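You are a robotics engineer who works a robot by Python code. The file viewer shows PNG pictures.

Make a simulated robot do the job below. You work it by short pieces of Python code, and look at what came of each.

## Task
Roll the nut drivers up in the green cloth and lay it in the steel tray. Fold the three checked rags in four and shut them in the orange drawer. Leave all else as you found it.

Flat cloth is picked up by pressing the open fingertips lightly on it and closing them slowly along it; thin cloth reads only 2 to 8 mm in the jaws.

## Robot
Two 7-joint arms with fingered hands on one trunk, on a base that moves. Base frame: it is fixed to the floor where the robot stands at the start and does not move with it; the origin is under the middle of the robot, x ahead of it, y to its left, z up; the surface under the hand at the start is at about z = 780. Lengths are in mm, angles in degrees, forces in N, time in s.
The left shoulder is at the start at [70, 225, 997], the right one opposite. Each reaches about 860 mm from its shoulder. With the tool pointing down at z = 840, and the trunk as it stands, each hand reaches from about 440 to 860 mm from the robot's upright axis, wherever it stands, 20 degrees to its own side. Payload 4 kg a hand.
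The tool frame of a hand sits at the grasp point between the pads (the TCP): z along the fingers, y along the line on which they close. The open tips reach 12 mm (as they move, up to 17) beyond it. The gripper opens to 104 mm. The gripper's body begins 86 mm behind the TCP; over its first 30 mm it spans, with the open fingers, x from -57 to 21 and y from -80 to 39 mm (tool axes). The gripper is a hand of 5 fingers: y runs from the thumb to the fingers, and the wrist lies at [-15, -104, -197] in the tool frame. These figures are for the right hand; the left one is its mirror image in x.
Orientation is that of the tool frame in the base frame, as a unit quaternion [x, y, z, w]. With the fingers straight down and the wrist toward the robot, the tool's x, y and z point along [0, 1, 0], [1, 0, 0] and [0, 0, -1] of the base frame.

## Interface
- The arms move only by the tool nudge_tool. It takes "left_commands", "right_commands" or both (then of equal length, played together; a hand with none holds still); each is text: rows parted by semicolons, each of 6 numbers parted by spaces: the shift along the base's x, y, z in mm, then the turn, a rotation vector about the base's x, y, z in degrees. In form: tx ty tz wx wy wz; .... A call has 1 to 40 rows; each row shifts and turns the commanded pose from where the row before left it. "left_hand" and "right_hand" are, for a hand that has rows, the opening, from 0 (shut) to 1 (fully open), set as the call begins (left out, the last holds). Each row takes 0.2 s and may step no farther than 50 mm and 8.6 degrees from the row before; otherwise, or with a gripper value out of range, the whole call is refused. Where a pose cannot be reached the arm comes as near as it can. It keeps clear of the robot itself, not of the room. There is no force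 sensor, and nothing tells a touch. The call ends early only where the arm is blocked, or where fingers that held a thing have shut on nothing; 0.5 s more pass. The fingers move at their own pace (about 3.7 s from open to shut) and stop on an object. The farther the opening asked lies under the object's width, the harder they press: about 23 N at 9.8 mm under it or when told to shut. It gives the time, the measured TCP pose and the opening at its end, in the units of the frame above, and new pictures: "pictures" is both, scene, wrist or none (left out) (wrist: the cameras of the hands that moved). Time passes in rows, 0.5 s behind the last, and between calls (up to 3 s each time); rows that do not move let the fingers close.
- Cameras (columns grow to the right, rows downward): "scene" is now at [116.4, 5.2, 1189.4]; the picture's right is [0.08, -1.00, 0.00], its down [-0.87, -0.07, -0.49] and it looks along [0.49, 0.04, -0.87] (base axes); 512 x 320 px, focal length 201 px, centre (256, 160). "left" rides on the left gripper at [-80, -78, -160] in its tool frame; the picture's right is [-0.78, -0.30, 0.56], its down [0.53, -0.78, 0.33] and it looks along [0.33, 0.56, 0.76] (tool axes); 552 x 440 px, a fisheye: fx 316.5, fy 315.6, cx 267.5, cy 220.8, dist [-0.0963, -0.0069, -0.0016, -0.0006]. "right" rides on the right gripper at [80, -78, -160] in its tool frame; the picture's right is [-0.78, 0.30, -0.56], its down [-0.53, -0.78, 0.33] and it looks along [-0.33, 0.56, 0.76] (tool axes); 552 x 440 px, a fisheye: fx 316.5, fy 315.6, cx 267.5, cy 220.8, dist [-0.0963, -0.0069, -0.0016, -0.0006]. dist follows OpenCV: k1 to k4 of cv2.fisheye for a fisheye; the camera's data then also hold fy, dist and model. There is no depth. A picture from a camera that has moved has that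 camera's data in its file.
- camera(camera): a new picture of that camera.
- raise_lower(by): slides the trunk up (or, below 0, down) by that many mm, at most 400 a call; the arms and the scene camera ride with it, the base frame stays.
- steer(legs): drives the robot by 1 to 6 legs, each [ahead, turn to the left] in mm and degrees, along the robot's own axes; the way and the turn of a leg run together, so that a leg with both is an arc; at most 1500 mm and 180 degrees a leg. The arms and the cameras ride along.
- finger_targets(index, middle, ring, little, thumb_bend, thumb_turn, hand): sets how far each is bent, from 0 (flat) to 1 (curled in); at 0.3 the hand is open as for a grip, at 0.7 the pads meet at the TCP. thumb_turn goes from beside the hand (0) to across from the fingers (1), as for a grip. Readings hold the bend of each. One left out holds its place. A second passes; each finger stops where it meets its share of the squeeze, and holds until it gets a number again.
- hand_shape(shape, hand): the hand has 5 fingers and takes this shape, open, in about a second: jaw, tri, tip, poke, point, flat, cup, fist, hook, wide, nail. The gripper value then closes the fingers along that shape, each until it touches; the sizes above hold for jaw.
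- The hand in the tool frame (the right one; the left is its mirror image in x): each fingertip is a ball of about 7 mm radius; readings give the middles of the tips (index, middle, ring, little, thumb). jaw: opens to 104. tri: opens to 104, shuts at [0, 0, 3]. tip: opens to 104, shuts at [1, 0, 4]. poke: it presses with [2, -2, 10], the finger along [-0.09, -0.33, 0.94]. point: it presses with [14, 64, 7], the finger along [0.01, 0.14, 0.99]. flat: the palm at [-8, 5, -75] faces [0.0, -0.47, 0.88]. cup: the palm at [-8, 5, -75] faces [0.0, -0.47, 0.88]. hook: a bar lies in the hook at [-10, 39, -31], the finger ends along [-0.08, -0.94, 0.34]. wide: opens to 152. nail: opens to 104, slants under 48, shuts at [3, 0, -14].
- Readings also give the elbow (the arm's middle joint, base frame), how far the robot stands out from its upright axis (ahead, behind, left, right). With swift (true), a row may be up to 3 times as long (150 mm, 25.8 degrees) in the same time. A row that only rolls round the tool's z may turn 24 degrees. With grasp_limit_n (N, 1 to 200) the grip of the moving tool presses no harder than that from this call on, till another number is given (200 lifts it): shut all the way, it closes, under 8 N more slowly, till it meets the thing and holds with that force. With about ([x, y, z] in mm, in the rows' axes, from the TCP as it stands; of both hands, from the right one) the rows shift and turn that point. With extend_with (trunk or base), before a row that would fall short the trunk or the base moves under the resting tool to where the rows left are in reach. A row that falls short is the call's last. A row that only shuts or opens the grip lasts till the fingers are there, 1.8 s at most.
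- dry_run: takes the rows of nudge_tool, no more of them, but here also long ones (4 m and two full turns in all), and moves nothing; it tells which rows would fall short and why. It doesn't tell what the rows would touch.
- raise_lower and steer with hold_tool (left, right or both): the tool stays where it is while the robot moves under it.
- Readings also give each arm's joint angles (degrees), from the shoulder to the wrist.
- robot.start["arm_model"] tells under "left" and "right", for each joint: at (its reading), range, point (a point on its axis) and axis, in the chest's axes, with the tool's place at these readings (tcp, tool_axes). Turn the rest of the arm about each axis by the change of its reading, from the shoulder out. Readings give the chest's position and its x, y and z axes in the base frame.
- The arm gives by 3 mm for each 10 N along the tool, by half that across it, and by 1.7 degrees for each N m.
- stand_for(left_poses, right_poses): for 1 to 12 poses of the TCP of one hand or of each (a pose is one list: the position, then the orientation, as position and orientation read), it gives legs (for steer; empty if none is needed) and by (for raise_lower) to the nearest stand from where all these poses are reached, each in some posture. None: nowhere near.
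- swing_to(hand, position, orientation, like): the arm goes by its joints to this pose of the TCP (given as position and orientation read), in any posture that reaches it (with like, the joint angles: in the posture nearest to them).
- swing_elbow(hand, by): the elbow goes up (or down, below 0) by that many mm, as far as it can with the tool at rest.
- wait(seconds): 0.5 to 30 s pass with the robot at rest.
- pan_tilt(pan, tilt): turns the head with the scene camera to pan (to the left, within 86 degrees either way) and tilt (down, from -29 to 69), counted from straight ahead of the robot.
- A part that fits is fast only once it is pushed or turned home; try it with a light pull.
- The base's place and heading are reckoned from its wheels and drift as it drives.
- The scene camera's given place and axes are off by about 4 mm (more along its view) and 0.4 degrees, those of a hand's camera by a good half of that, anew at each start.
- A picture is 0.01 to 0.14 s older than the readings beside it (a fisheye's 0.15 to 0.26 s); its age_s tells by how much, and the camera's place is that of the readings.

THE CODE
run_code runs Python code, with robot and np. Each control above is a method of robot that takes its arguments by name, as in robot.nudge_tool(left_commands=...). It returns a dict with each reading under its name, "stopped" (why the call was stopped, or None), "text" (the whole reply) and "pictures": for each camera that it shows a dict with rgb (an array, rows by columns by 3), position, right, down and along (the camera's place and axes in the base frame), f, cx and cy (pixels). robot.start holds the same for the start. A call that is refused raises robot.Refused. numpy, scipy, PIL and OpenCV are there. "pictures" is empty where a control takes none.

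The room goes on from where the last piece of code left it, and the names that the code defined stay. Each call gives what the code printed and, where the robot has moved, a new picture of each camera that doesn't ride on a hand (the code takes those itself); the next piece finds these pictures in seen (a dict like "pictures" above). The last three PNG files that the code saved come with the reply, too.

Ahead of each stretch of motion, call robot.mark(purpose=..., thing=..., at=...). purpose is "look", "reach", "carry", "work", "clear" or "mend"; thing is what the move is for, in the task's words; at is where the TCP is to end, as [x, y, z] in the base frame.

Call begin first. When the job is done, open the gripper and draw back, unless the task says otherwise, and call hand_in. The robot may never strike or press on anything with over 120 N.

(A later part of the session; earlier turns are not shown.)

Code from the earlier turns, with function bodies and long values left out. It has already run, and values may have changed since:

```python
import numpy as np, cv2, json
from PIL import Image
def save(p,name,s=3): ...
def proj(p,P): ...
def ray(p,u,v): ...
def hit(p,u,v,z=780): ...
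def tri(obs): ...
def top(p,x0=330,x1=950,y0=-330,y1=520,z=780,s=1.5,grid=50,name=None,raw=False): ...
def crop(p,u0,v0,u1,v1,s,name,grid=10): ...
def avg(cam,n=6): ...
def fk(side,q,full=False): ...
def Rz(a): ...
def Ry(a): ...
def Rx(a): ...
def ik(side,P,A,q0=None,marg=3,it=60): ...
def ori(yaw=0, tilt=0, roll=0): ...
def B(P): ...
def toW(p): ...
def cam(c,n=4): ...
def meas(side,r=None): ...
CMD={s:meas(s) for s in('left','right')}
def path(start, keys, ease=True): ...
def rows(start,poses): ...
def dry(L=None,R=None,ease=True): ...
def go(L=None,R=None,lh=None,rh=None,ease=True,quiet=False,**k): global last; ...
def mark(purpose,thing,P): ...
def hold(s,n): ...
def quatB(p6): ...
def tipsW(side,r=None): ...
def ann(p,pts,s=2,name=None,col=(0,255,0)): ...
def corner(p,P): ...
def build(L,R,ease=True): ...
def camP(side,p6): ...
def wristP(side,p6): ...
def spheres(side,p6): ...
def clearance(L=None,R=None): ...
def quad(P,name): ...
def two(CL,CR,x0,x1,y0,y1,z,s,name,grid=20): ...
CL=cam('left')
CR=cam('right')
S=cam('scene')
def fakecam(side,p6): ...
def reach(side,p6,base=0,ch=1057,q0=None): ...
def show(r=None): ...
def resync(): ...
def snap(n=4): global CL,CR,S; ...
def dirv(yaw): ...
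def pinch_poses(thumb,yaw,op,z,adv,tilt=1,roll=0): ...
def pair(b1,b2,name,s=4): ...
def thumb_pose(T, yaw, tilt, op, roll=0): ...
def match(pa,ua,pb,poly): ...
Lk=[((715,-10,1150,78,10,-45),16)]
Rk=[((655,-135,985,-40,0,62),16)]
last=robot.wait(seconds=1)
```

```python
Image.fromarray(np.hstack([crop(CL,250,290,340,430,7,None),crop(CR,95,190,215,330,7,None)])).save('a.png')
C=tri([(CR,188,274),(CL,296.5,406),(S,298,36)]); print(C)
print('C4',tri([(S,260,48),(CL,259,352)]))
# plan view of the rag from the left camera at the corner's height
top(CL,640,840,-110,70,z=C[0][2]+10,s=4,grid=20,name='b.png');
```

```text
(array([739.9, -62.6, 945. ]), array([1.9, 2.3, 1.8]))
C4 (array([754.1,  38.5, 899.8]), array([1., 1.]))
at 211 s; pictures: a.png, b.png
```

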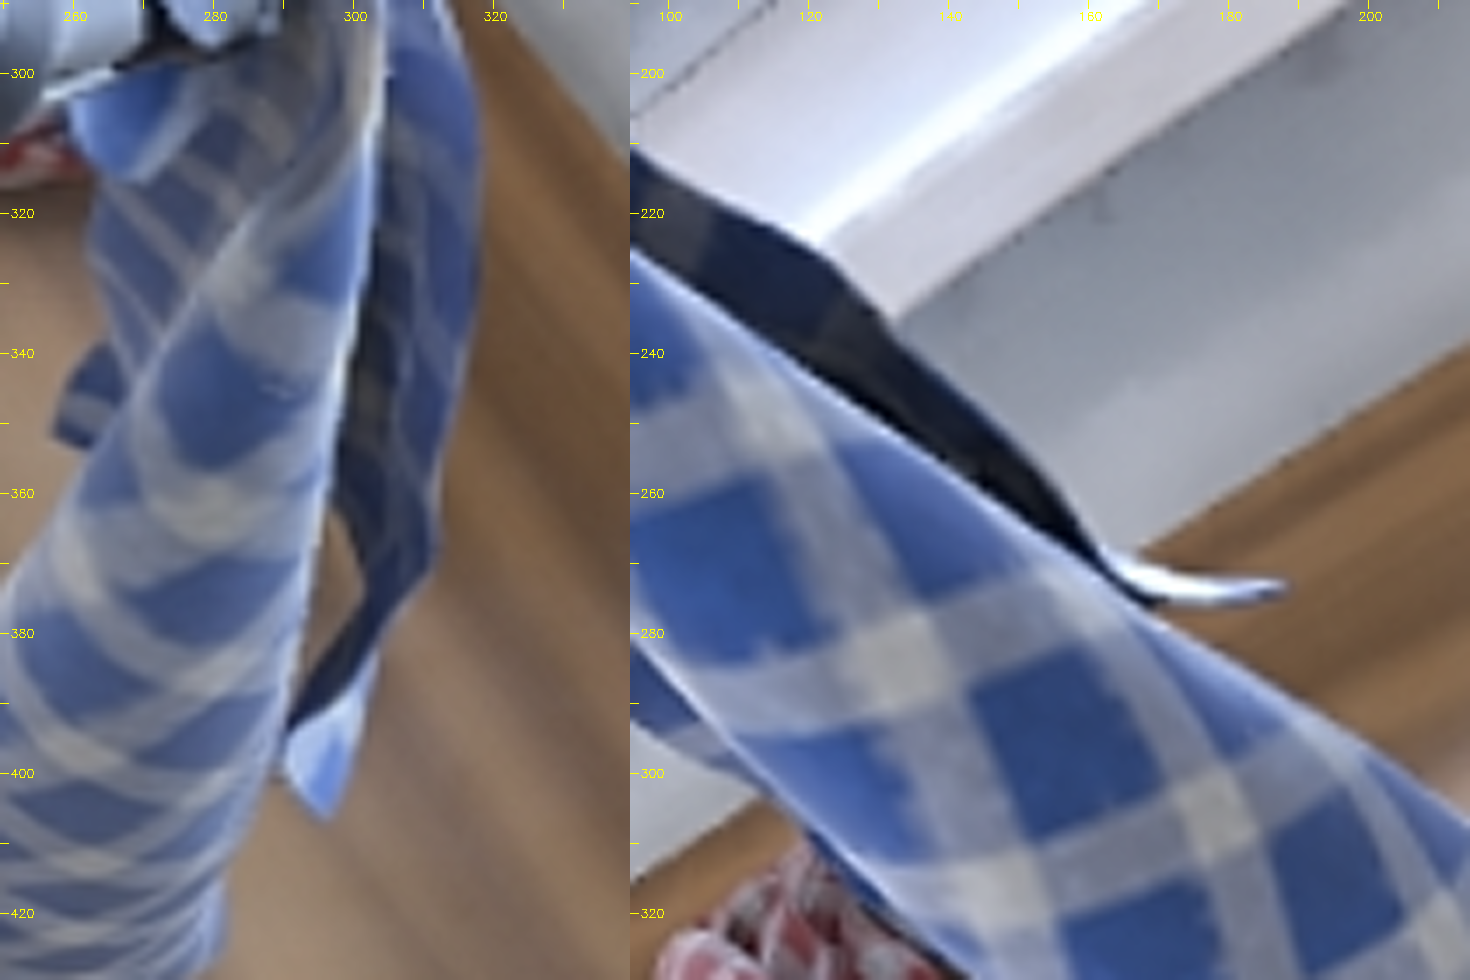

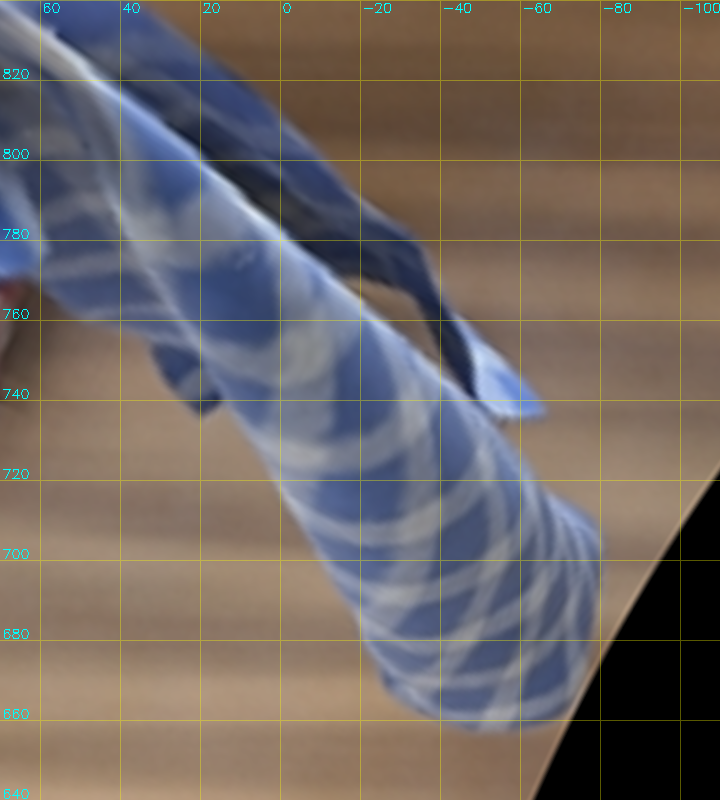

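```python
mark('reach','blue checked rag, second corner',(746,-42,958))
Rk=[((728,-88,972,-25,0,64),7),((746,-42,958,-25,0,64),6)]
print(clearance(None,Rk)); dry(R=Rk)
go(R=Rk,rh=28); snap(2)
Image.fromarray(np.hstack([crop(CL,230,290,380,440,5,None),crop(CR,170,200,320,350,5,None)])).save('a.png'); crop(S,260,0,360,90,8,'c.png');
```

```text
[68, 69, 71, 75, 78, 78, 77, 74, 71, 66, 62, 59, 57]
{'right': array([15.2,  3. ])}
every row is in reach
right fingertips at the last pose, as now bent (base frame): [[763.0, 141.0, 962.0], [761.0, 134.0, 946.0], [759.0, 123.0, 933.0], [759.0, 105.0, 925.0], [706.0, 148.0, 957.0]]
t 214.8 stopped None chest z 1056.3
  left [715.1, -9.9, 1149.3, 78.0, 9.9, -45.1] err [0.1, 0.1, -0.7, -0.0, -0.1, -0.1] w 0.0 q [118, -4, -92, 67, 53, -112, 144] elb [432, 185, 1209]
  right [746.3, -41.9, 957.9, -24.8, -0.1, 63.7] err [0.3, 0.1, -0.1, 0.2, -0.1, -0.3] w 28.1 q [69, 38, -67, 101, 31, -47, 121] elb [399, -413, 968]
at 218 s; pictures: scene, a.png, c.png
```

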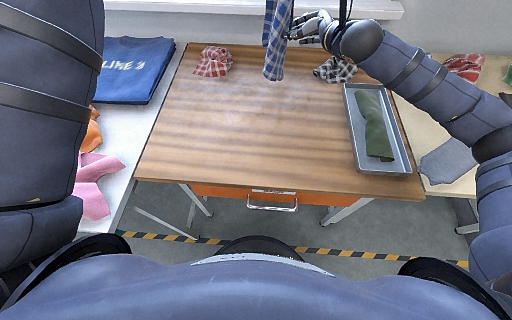

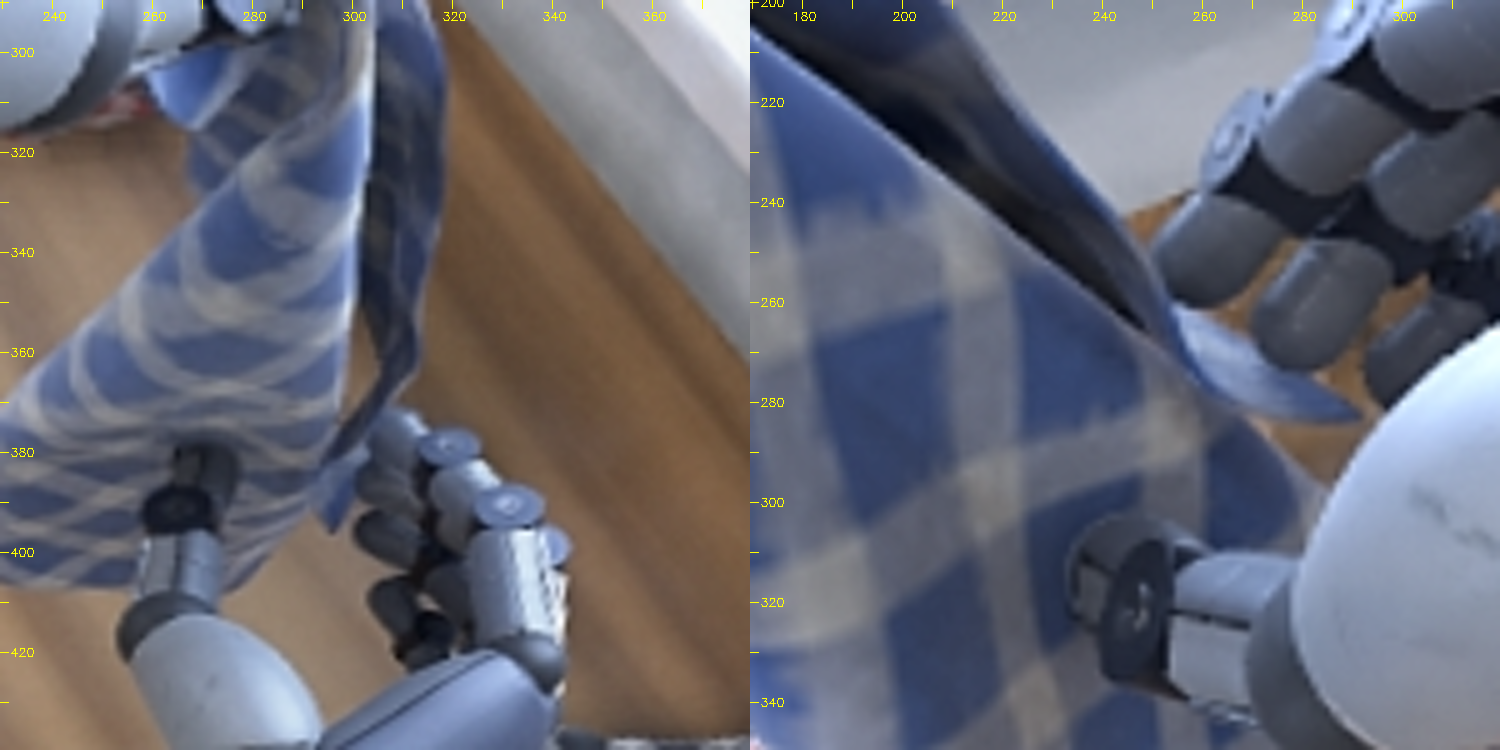

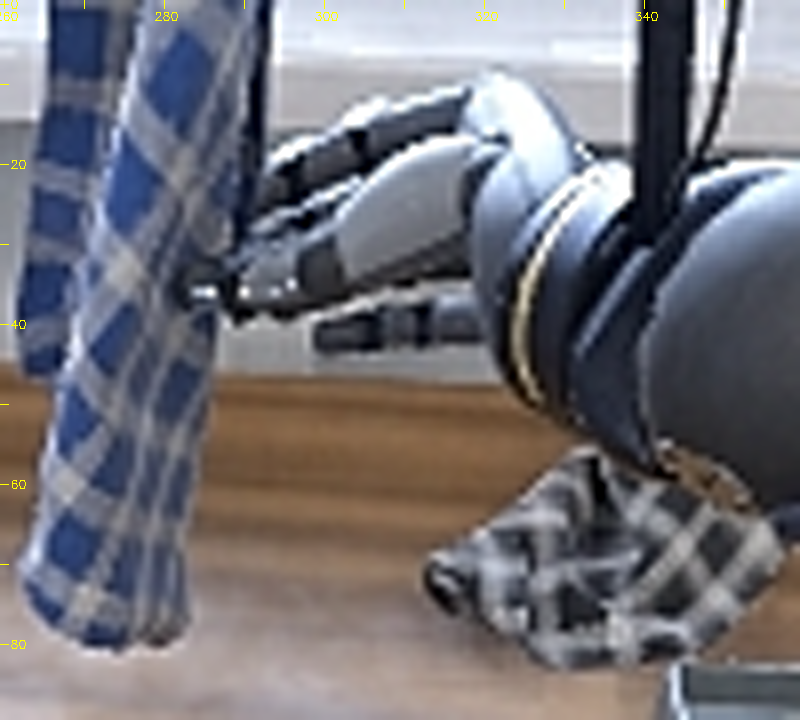

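```python
mark('mend','blue checked rag, second corner',(748,-56,953))
go(R=[((744,-62,960,-25,0,64),4),((750,-55,953,-28,0,64),4)],rh=16); snap(2)
Image.fromarray(np.hstack([crop(CL,230,290,380,440,5,None),crop(CR,170,200,320,350,5,None)])).save('a.png'); crop(S,260,0,360,90,8,'c.png');
```

```text
t 219.9 stopped stopped in row 7 (right hand): the held thing left the tool; the commanded pose is now the measured one chest z 1056.0
  left [715.1, -10.0, 1149.3, 77.9, 9.9, -45.1] err [0.1, -0.0, -0.7, -0.1, -0.1, -0.1] w 0.0 q [118, -4, -92, 67, 53, -112, 144] elb [432, 185, 1209]
  right [747.8, -57.1, 955.2, -27.1, -0.1, 63.8] err [-2.2, -2.1, 2.2, 0.9, -0.1, -0.2] w 15.5 q [69, 40, -67, 102, 29, -48, 123] elb [394, -421, 968]
t: 219.9
left_position: [696.3, 163.3, 1149.3]
left_orientation: [0.018, 0.921, 0.086, 0.381]
left_grip_width: 0.0
left_shape: jaw
left_bend: [0.68, 0.71, 0.72, 0.72, 0.7, 1.0]
left_fingertips: [[-6.8, 4.2, 5.2], [11.6, 1.9, 4.5], [28.2, -1.1, 1.5], [42.1, 2.1, -11.1], [2.0, -4.2, 3.8]]
left_joint angles: [117.9, -3.6, -91.6, 67.3, 53.1, -111.9, 144.1]
left_elbow: [374.0, 284.0, 1209.0]
right_position: [739.4, 125.5, 955.2]
right_orientation: [0.665, 0.528, 0.413, -0.329]
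right_grip_width: 15.5
right_shape: jaw
right_bend: [0.64, 0.64, 0.64, 0.63, 0.64, 1.0]
right_fingertips: [[6.0, 15.1, 3.9], [-11.5, 14.8, 4.7], [-27.9, 15.0, 0.4], [-42.7, 18.1, -12.0], [0.0, -16.2, 2.7]]
right_joint angles: [68.9, 39.7, -66.8, 102.3, 29.4, -47.7, 123.0]
right_elbow: [484.0, -313.0, 968.0]
right joints allow a turn about the tool's z of: [120.0, -360.0]
trunk travel left (down, up): [-551.0, 389.0]
robot x, y, heading: [69.4, 17.3, 14.4]
stands out: [710.0, 270.0, 310.0, 500.0]
chest position: [69.7, 17.2, 1056.0]
chest axes: [[0.9695, 0.2451, -0.0001], [-0.2451, 0.9695, 0.0003], [0.0002, -0.0002, 1.0]]
head pan, tilt: [4.4, 60.8]
stopped in row 7 (right hand): the held thing left the tool; the commanded pose is now the measured one
Traceback (most recent call last):
  File "code76", line 3, in <module>
    go(R=[((744,-62,960,-25,0,64),4),((750,-55,953,-28,0,64),4)],rh=16); snap(2)
    ~~^^^^^^^^^^^^^^^^^^^^^^^^^^^^^^^^^^^^^^^^^^^^^^^^^^^^^^^^^^^^^^^^^
  File "code7", line 55, in go
    raise RuntimeError('stopped')
RuntimeError: stopped
at 220 s; pictures: scene
```

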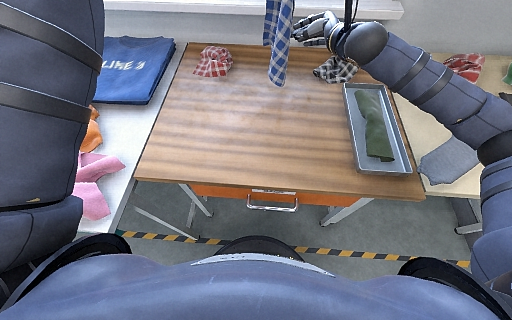

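```python
_go=go
def go(*a,**k):
    try: return _go(*a,**k)
    except RuntimeError: return last
snap(3)
Image.fromarray(np.hstack([crop(CL,230,290,380,440,5,None),crop(CR,170,200,320,350,5,None)])).save('a.png'); crop(S,260,0,360,90,8,'c.png');
```

```text
at 227 s; pictures: a.png, c.png
```

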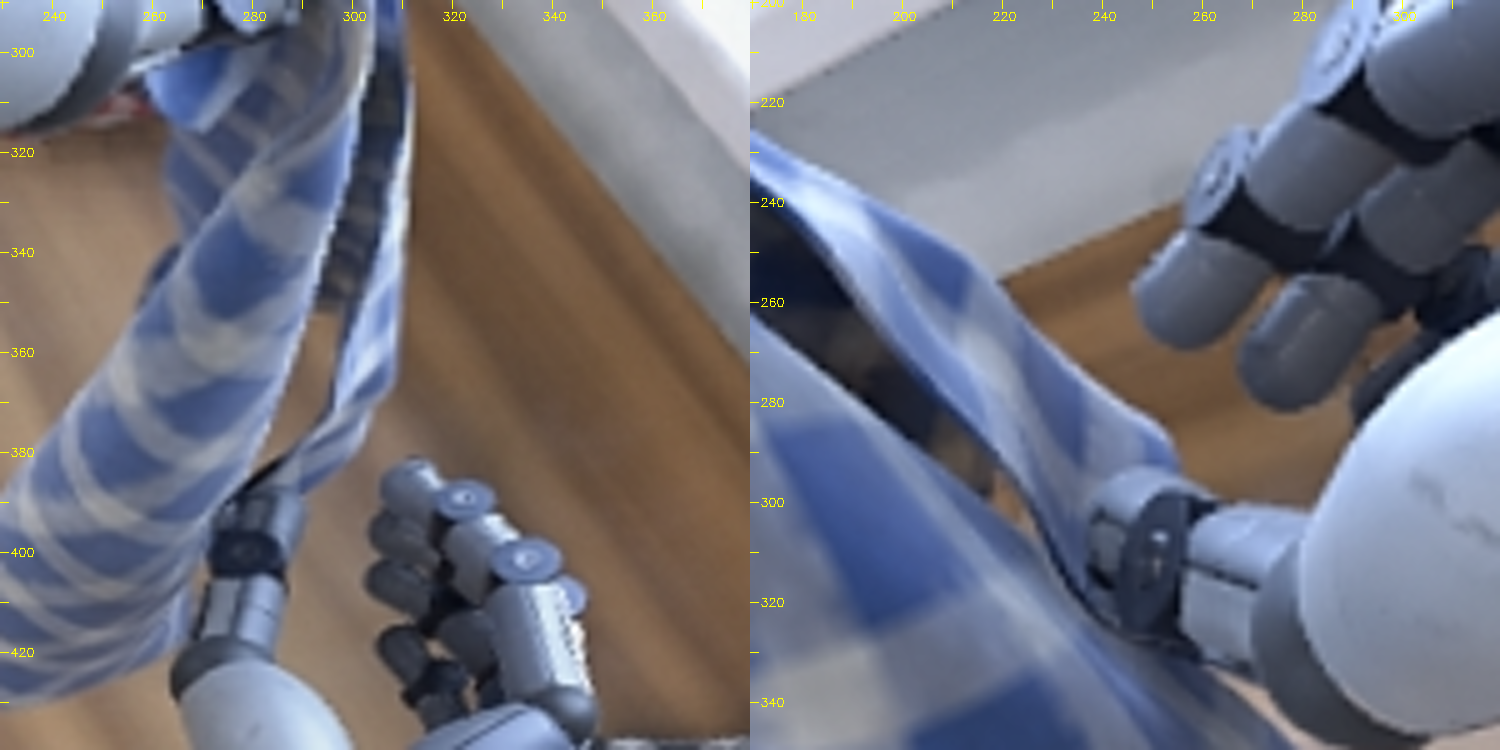

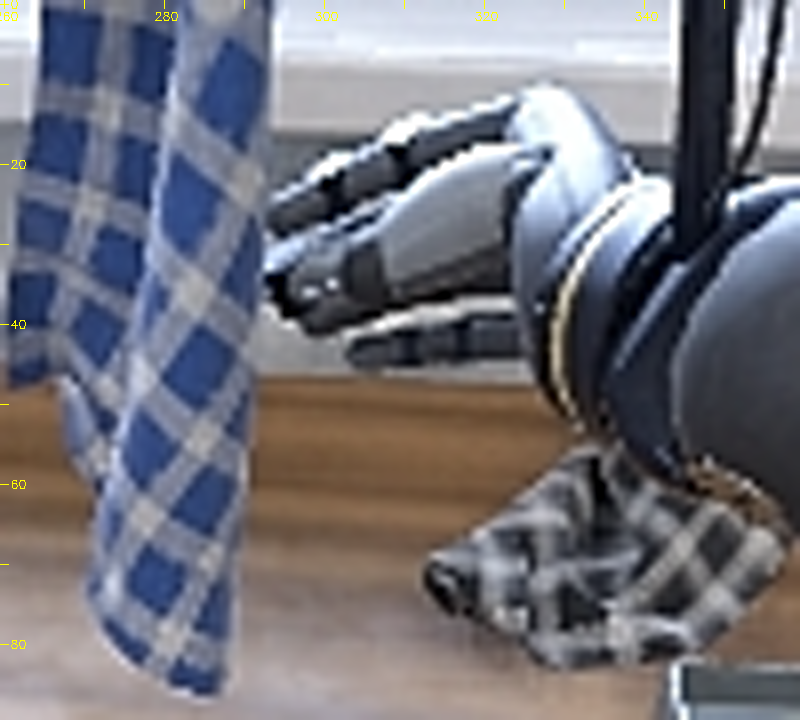

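```python
mark('mend','blue checked rag, other free corner',(640,-30,930))
Rk=[((715,-120,975,-20,0,62),5),((630,-135,955,-5,0,62),10)]
Lk=[(CMD['left'],3),((690,20,1165,0,10,-25),12),((665,25,1170,-92,10,-5),13)]
print(clearance(Lk,Rk)); dry(Lk,Rk)
go(L=Lk,R=Rk,rh=42); last=robot.wait(seconds=1); snap()
ann(CL,[],name='a.png'); ann(CR,[],name='b.png'); crop(S,200,0,360,120,8,'c.png');
```

```text
[71, 79, 86, 94, 106, 119, 136, 156, 171, 186, 201, 215, 228, 240, 250, 257, 257, 256, 255, 254, 252, 250, 248, 246, 244, 243, 240, 238, 236, 235]
{'left': array([4.4, 8. ]), 'right': array([18.8,  1.7])}
every row is in reach
left fingertips at the last pose, as now bent (base frame): [[633.0, 179.0, 1166.0], [651.0, 185.0, 1165.0], [667.0, 192.0, 1166.0], [682.0, 194.0, 1178.0], [639.0, 190.0, 1165.0]]
right fingertips at the last pose, as now bent (base frame): [[658.0, 30.0, 958.0], [659.0, 22.0, 943.0], [662.0, 11.0, 930.0], [666.0, -6.0, 923.0], [628.0, 22.0, 954.0]]
t 234.3 stopped None chest z 1056.2
  left [665.6, 24.9, 1169.6, -91.9, 10.1, -4.9] err [0.6, -0.1, -0.4, 0.1, 0.1, 0.1] w 0.0 q [111, 4, -57, 25, 114, -104, -51] elb [447, 234, 1182]
  right [630.1, -134.8, 955.0, -5.2, 0.1, 62.1] err [0.1, 0.2, -0.0, -0.2, 0.1, 0.1] w 41.4 q [72, 67, -73, 115, 78, -26, 79] elb [286, -521, 1018]
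at 236 s; pictures: scene, a.png, b.png, c.png
```

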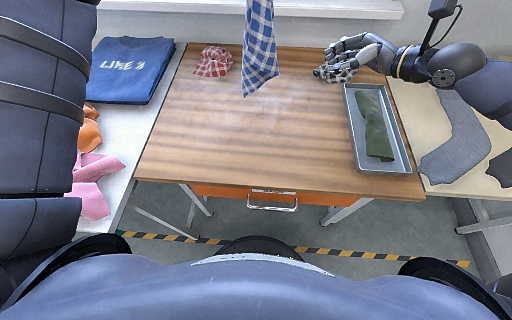

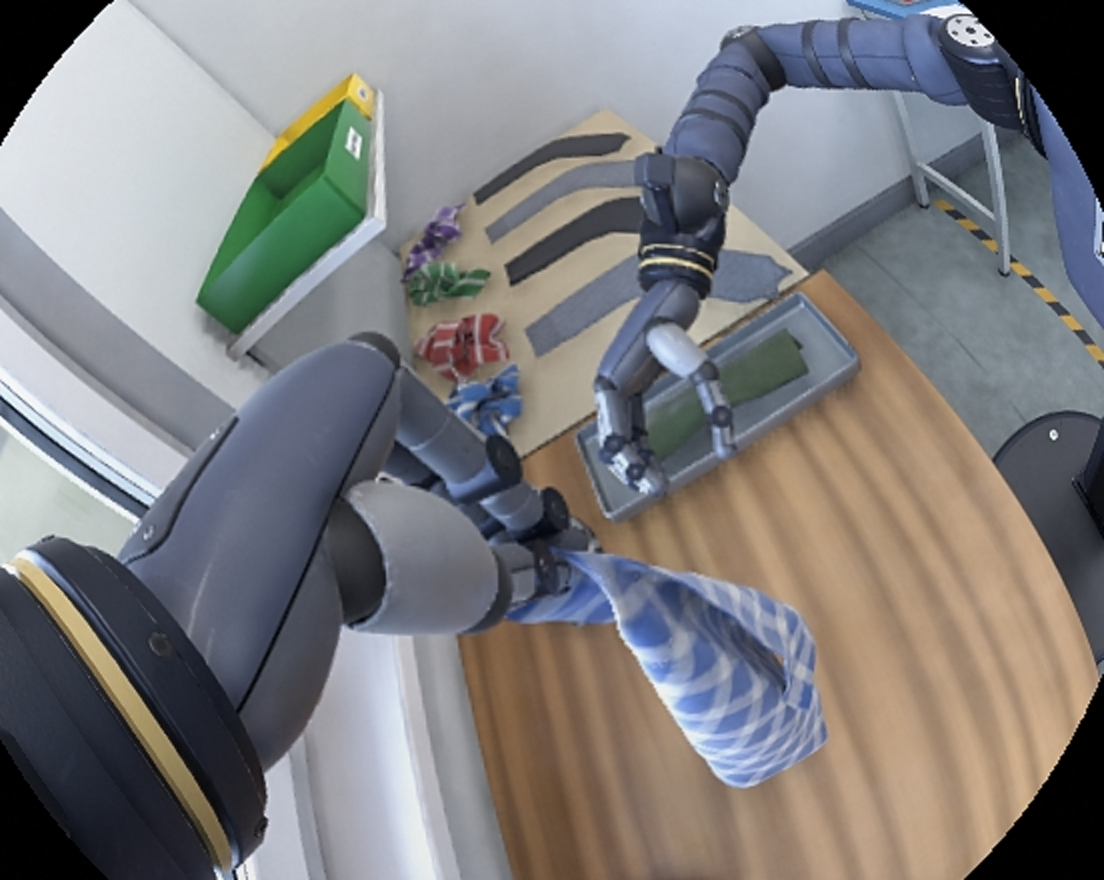

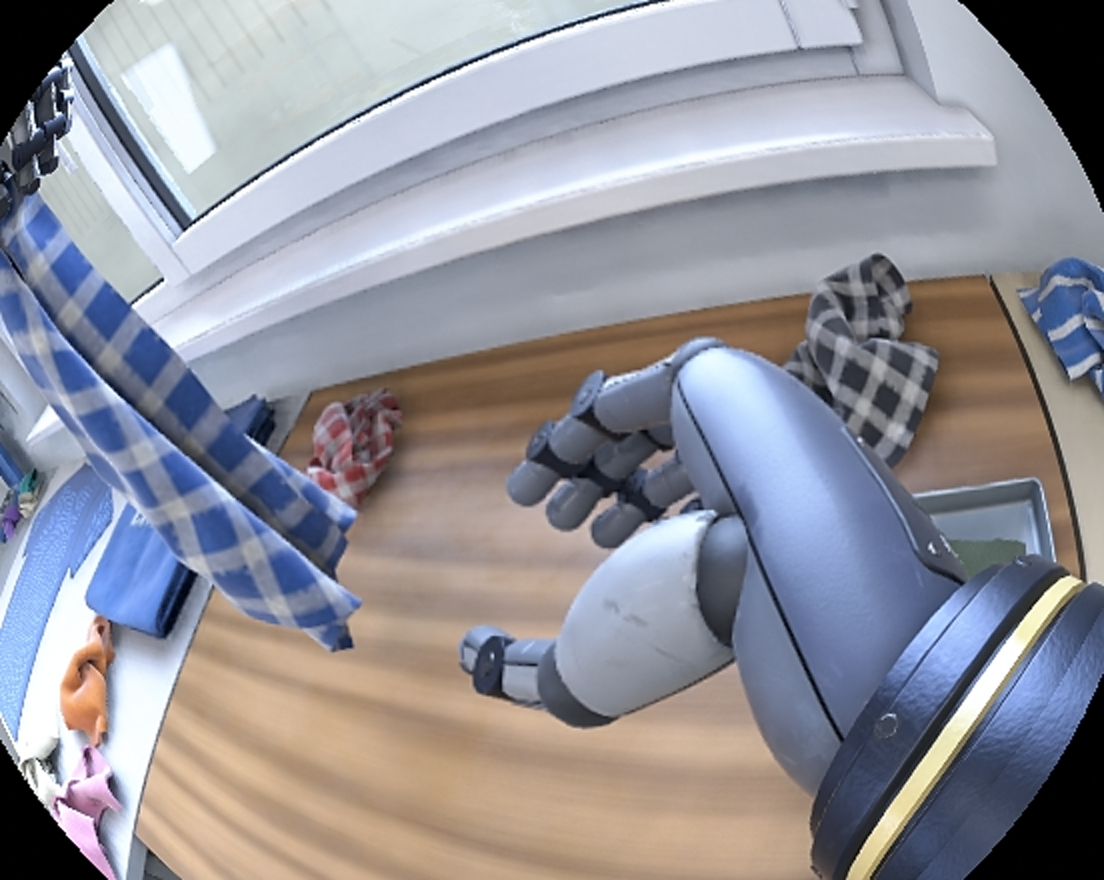

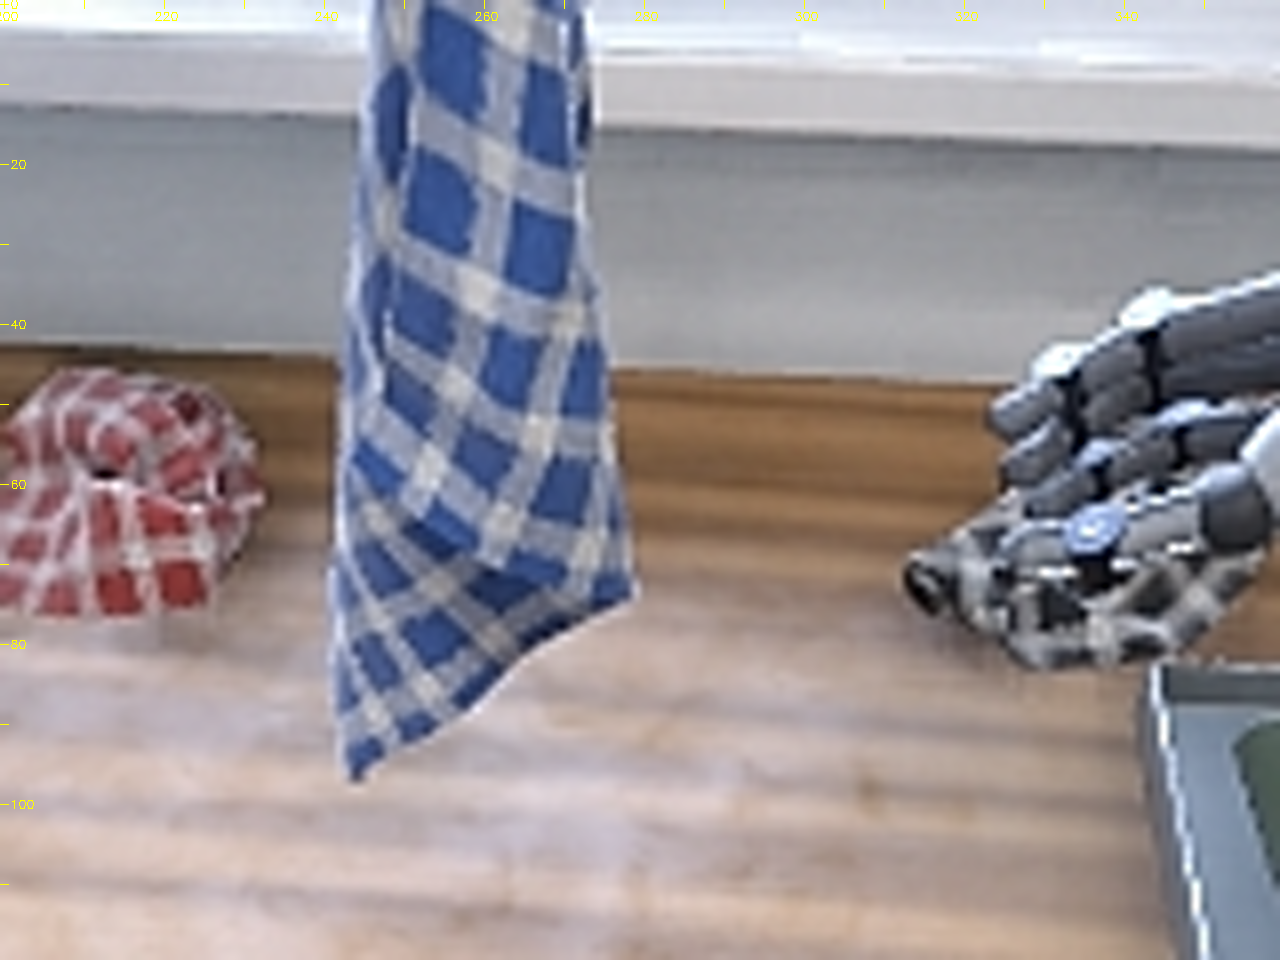

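```python
crop(CR,60,140,220,340,5,'a.png')
d=ray(CR,179,258); c=CR['position']; pin=np.array([665.6,25,1166])
for t in range(240,420,20):
    X=c+t*d; print(t,X.round(),round(np.linalg.norm(X-pin),1),proj(S,X).round(),proj(CL,X).round())
print(tri([(CR,181,301),(S,279,73),(CL,400,307)]))
```

```text
240 [643. -61. 962.] 222.8 [300.  52.] [355. 276.]
260 [652. -47. 950.] 228.0 [293.  55.] [356. 291.]
280 [660. -33. 939.] 234.8 [287.  57.] [357. 305.]
300 [669. -19. 927.] 243.0 [281.  59.] [357. 319.]
320 [677.  -5. 916.] 252.5 [275.  60.] [358. 332.]
340 [686.   9. 904.] 263.3 [270.  62.] [358. 344.]
360 [694.  23. 892.] 275.1 [264.  64.] [358. 356.]
380 [702.  37. 881.] 287.7 [260.  65.] [358. 368.]
400 [711.  51. 869.] 301.2 [255.  67.] [358. 379.]
(array([623.7, -16. , 910.3]), array([11.3,  6.6, 15. ]))
at 236 s; pictures: a.png
```

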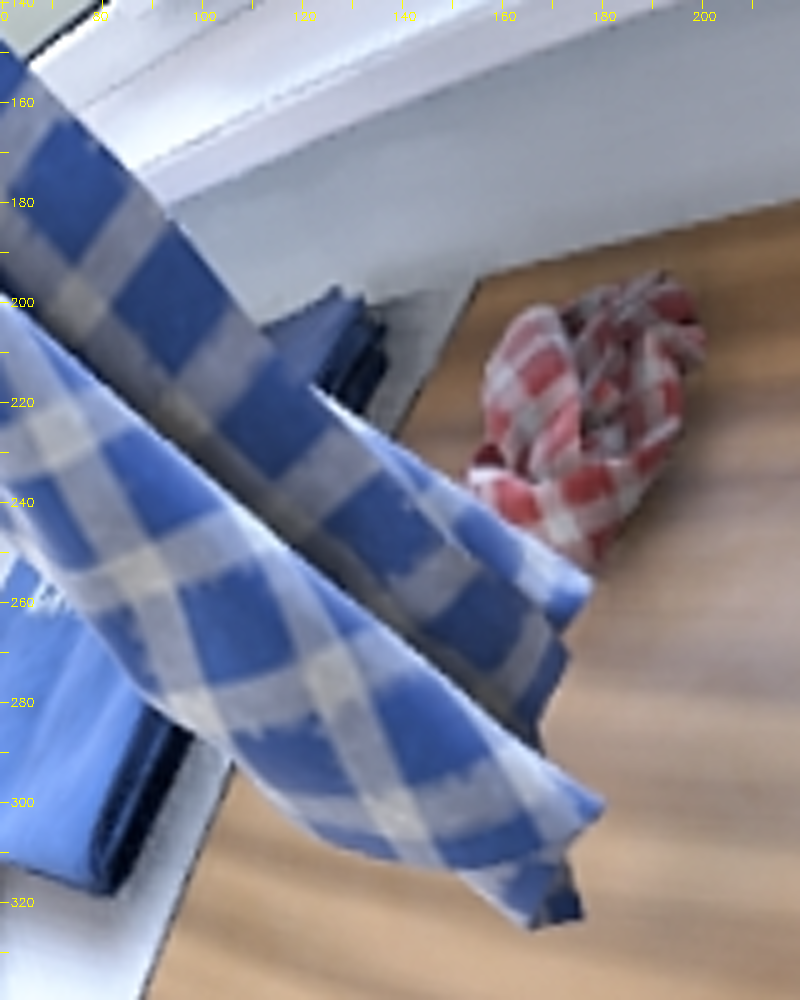

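```python
CR0=CR
mark('reach','blue checked rag, other free corner',(690,-10,930))
Rk=[((728,-85,950,28,0,62),9)]
print(clearance(None,Rk)); dry(R=Rk)
go(R=Rk); snap()
ann(CR,[],name='b.png'); crop(CR,40,160,260,400,4,'a.png');
```

```text
[229, 222, 214, 206, 199, 194, 190, 188, 187]
{'right': array([15.9,  4.8])}
every row is in reach
right fingertips at the last pose, as now bent (base frame): [[743.0, 117.0, 953.0], [749.0, 111.0, 938.0], [757.0, 104.0, 925.0], [770.0, 92.0, 918.0], [703.0, 77.0, 949.0]]
t 238.1 stopped None chest z 1055.9
  left [665.9, 25.0, 1169.3, -91.8, 10.0, -5.0] err [0.9, 0.0, -0.7, 0.2, -0.0, -0.0] w 0.0 q [111, 4, -57, 25, 114, -104, -51] elb [447, 233, 1183]
  right [727.9, -84.8, 950.0, 27.8, 0.3, 62.1] err [-0.1, 0.2, -0.0, -0.2, 0.3, 0.1] w 41.4 q [74, 32, -61, 57, 127, -64, 5] elb [424, -382, 986]
at 238 s; pictures: scene, b.png, a.png
```

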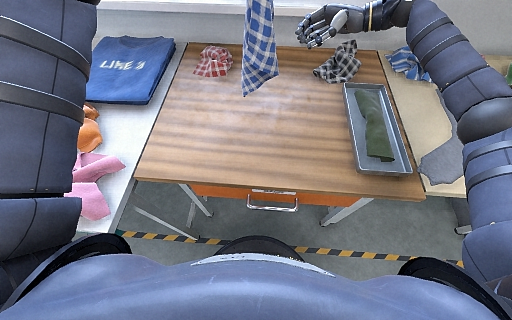

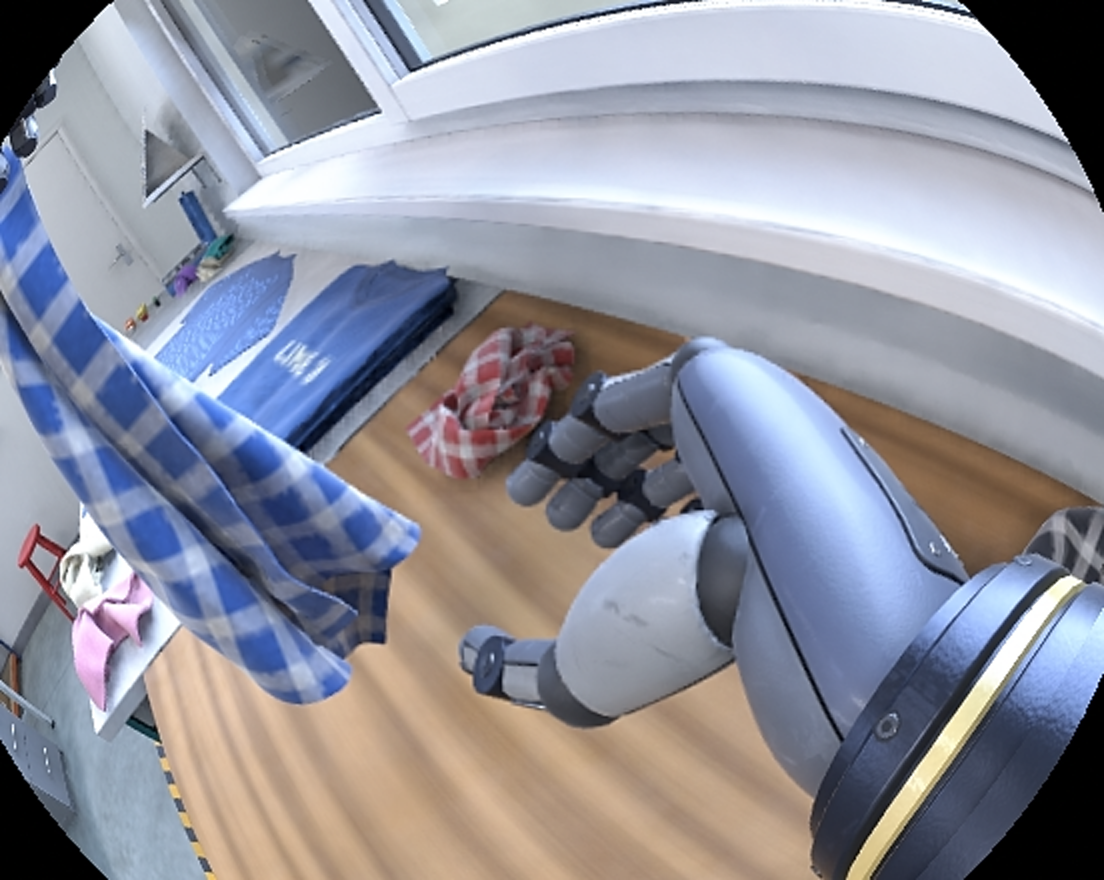

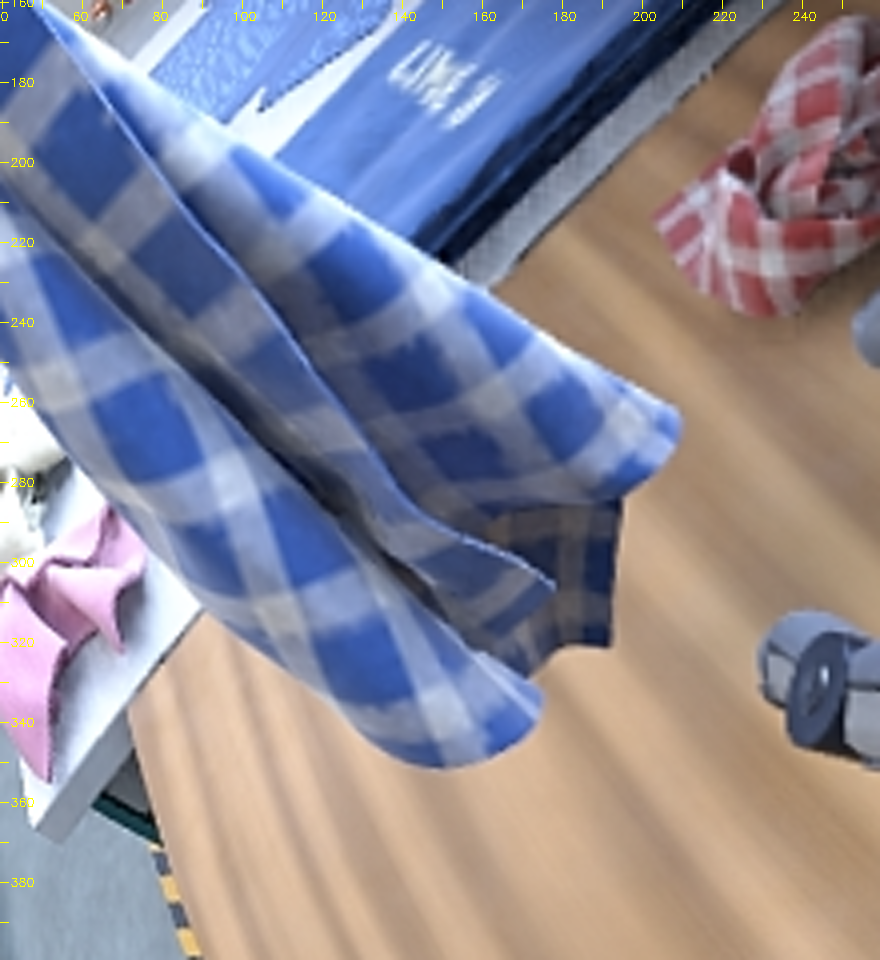

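```python
print(CMD)
print(tri([(CR,178,306),(CR0,173,270)]))
crop(CR,60,120,360,400,3,'a.png',20)
crop(CR0,60,120,360,400,3,'b.png',20)
```

```text
{'left': array([ 665.,   25., 1170.,  -92.,   10.,   -5.]), 'right': array([728., -85., 950.,  28.,   0.,  62.])}
(array([665.8,   2. , 910.4]), array([0.4, 0.4]))
at 238 s; pictures: a.png, b.png
```

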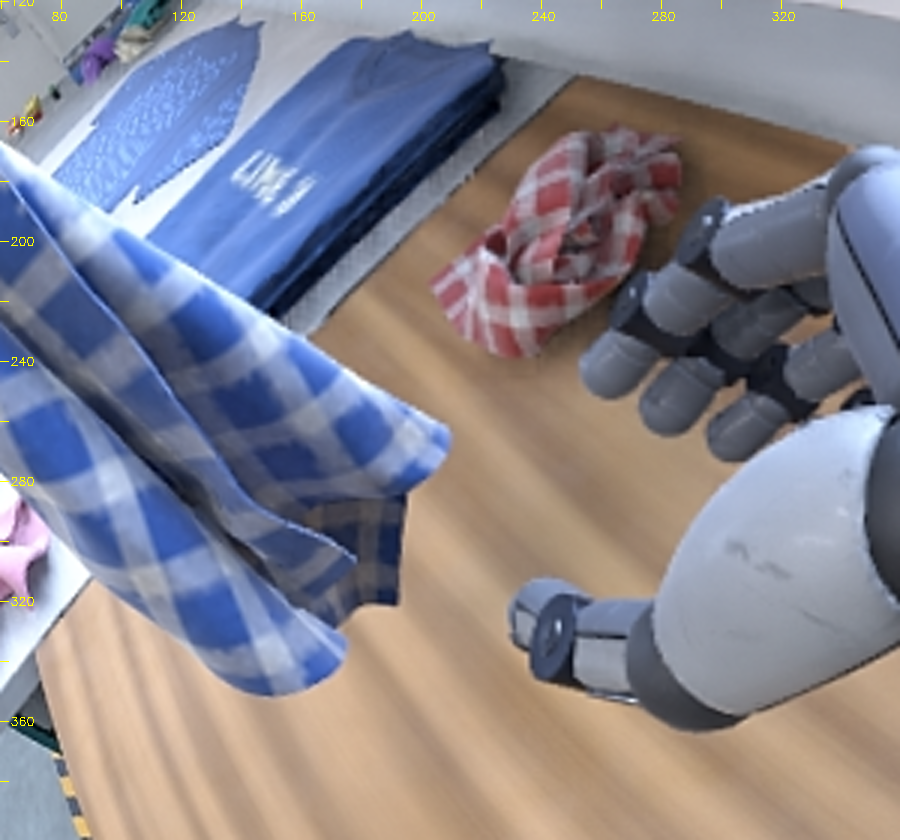

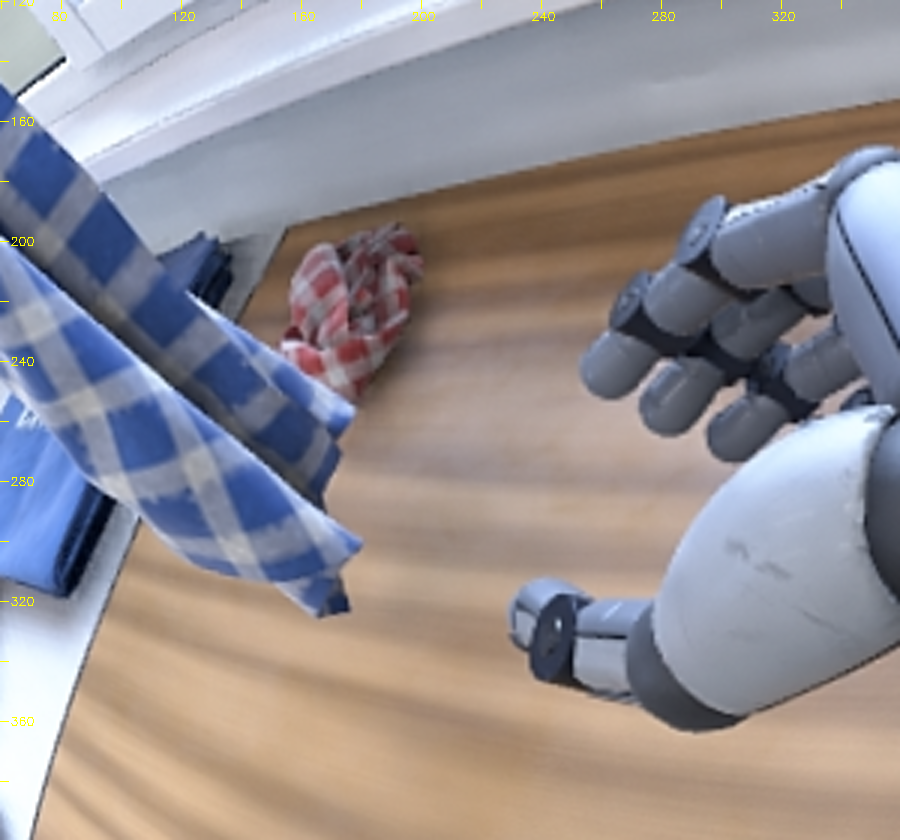

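```python
snap(4)
Image.fromarray(cv2.resize(CR['rgb'].astype(np.uint8),None,fx=2,fy=2,interpolation=cv2.INTER_CUBIC)).save('a.png')
Image.fromarray(cv2.resize(S['rgb'].astype(np.uint8),None,fx=2.2,fy=2.2,interpolation=cv2.INTER_CUBIC)).save('b.png')
Image.fromarray(cv2.resize(CL['rgb'].astype(np.uint8),None,fx=2,fy=2,interpolation=cv2.INTER_CUBIC)).save('c.png')
print(CR['position'],CR0['position'],S['position'],CL['position'])
print(tipsW('right'))
```

```text
[ 705.9125709  -211.45688033 1095.2       ] [ 542.50316105 -229.04706995 1100.3       ] [ 188.03438051    5.57599717 1248.5       ] [ 602.90825959  132.68459036 1319.9       ]
[[750.04430833 -65.29782922 953.03611814]
 [753.34106042 -73.33023949 939.27741867]
 [759.33923808 -83.04871339 924.60795618]
 [769.40811113 -97.37852228 918.31793451]
 [701.30675414 -96.10793545 949.02511259]]
at 238 s; pictures: a.png, b.png, c.png
```

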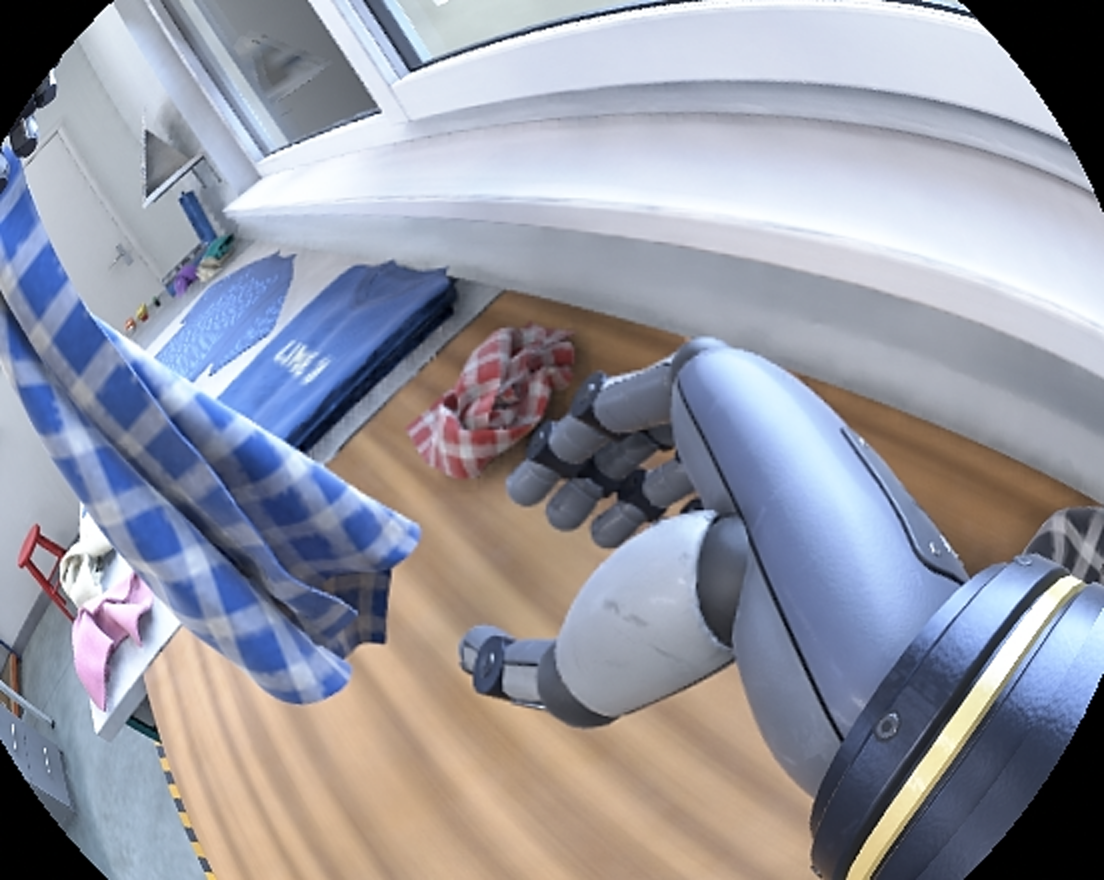

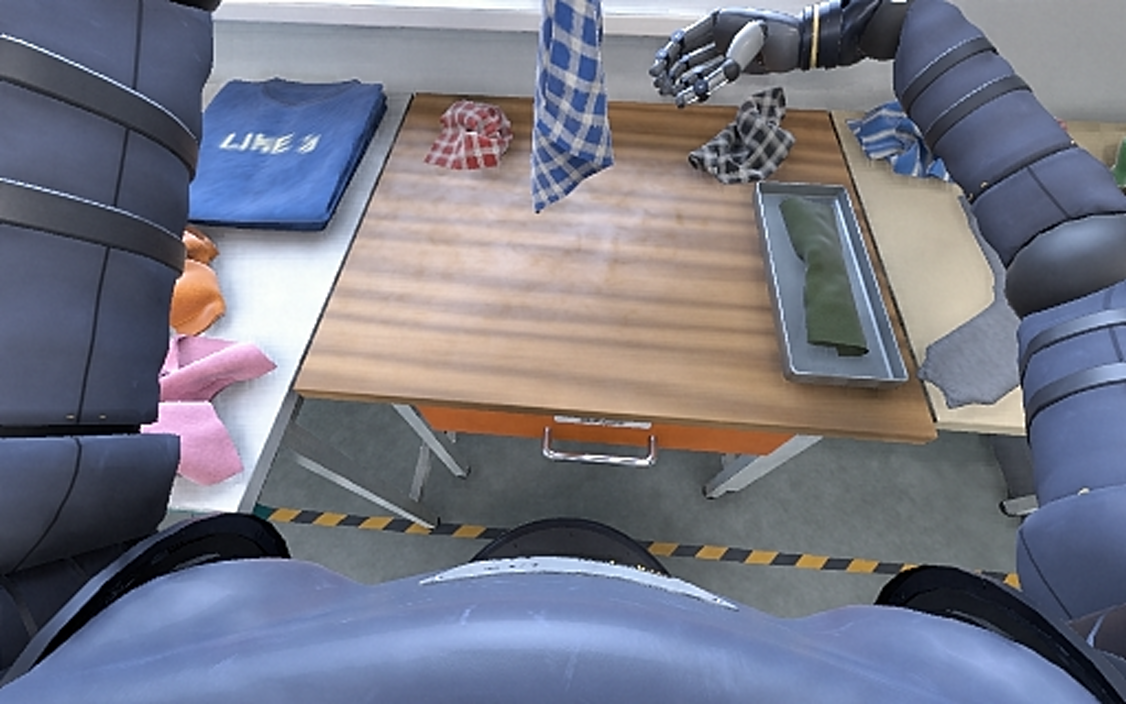

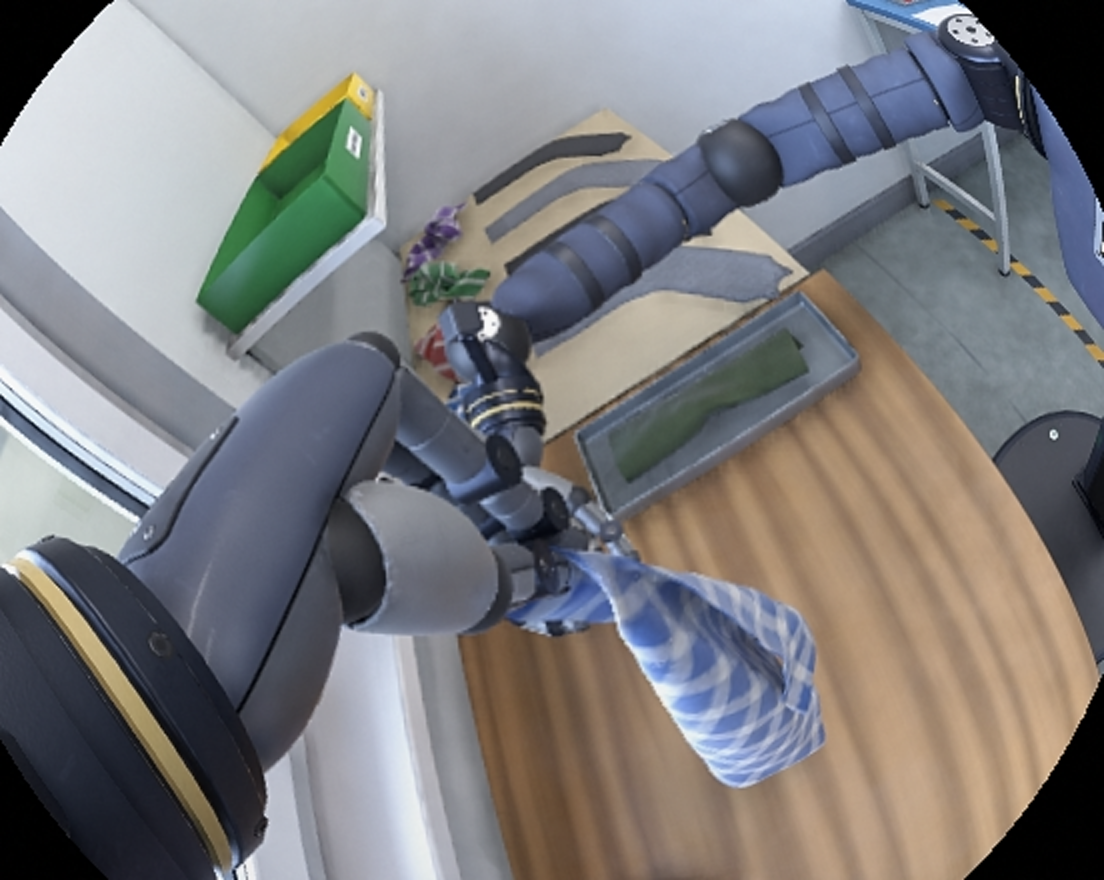

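```python
a=crop(CR,110,230,230,370,7,None,10); b=crop(CR0,100,200,220,340,7,None,10)
Image.fromarray(np.hstack([a,b])).save('a.png')
```

```text
at 238 s; pictures: a.png
```

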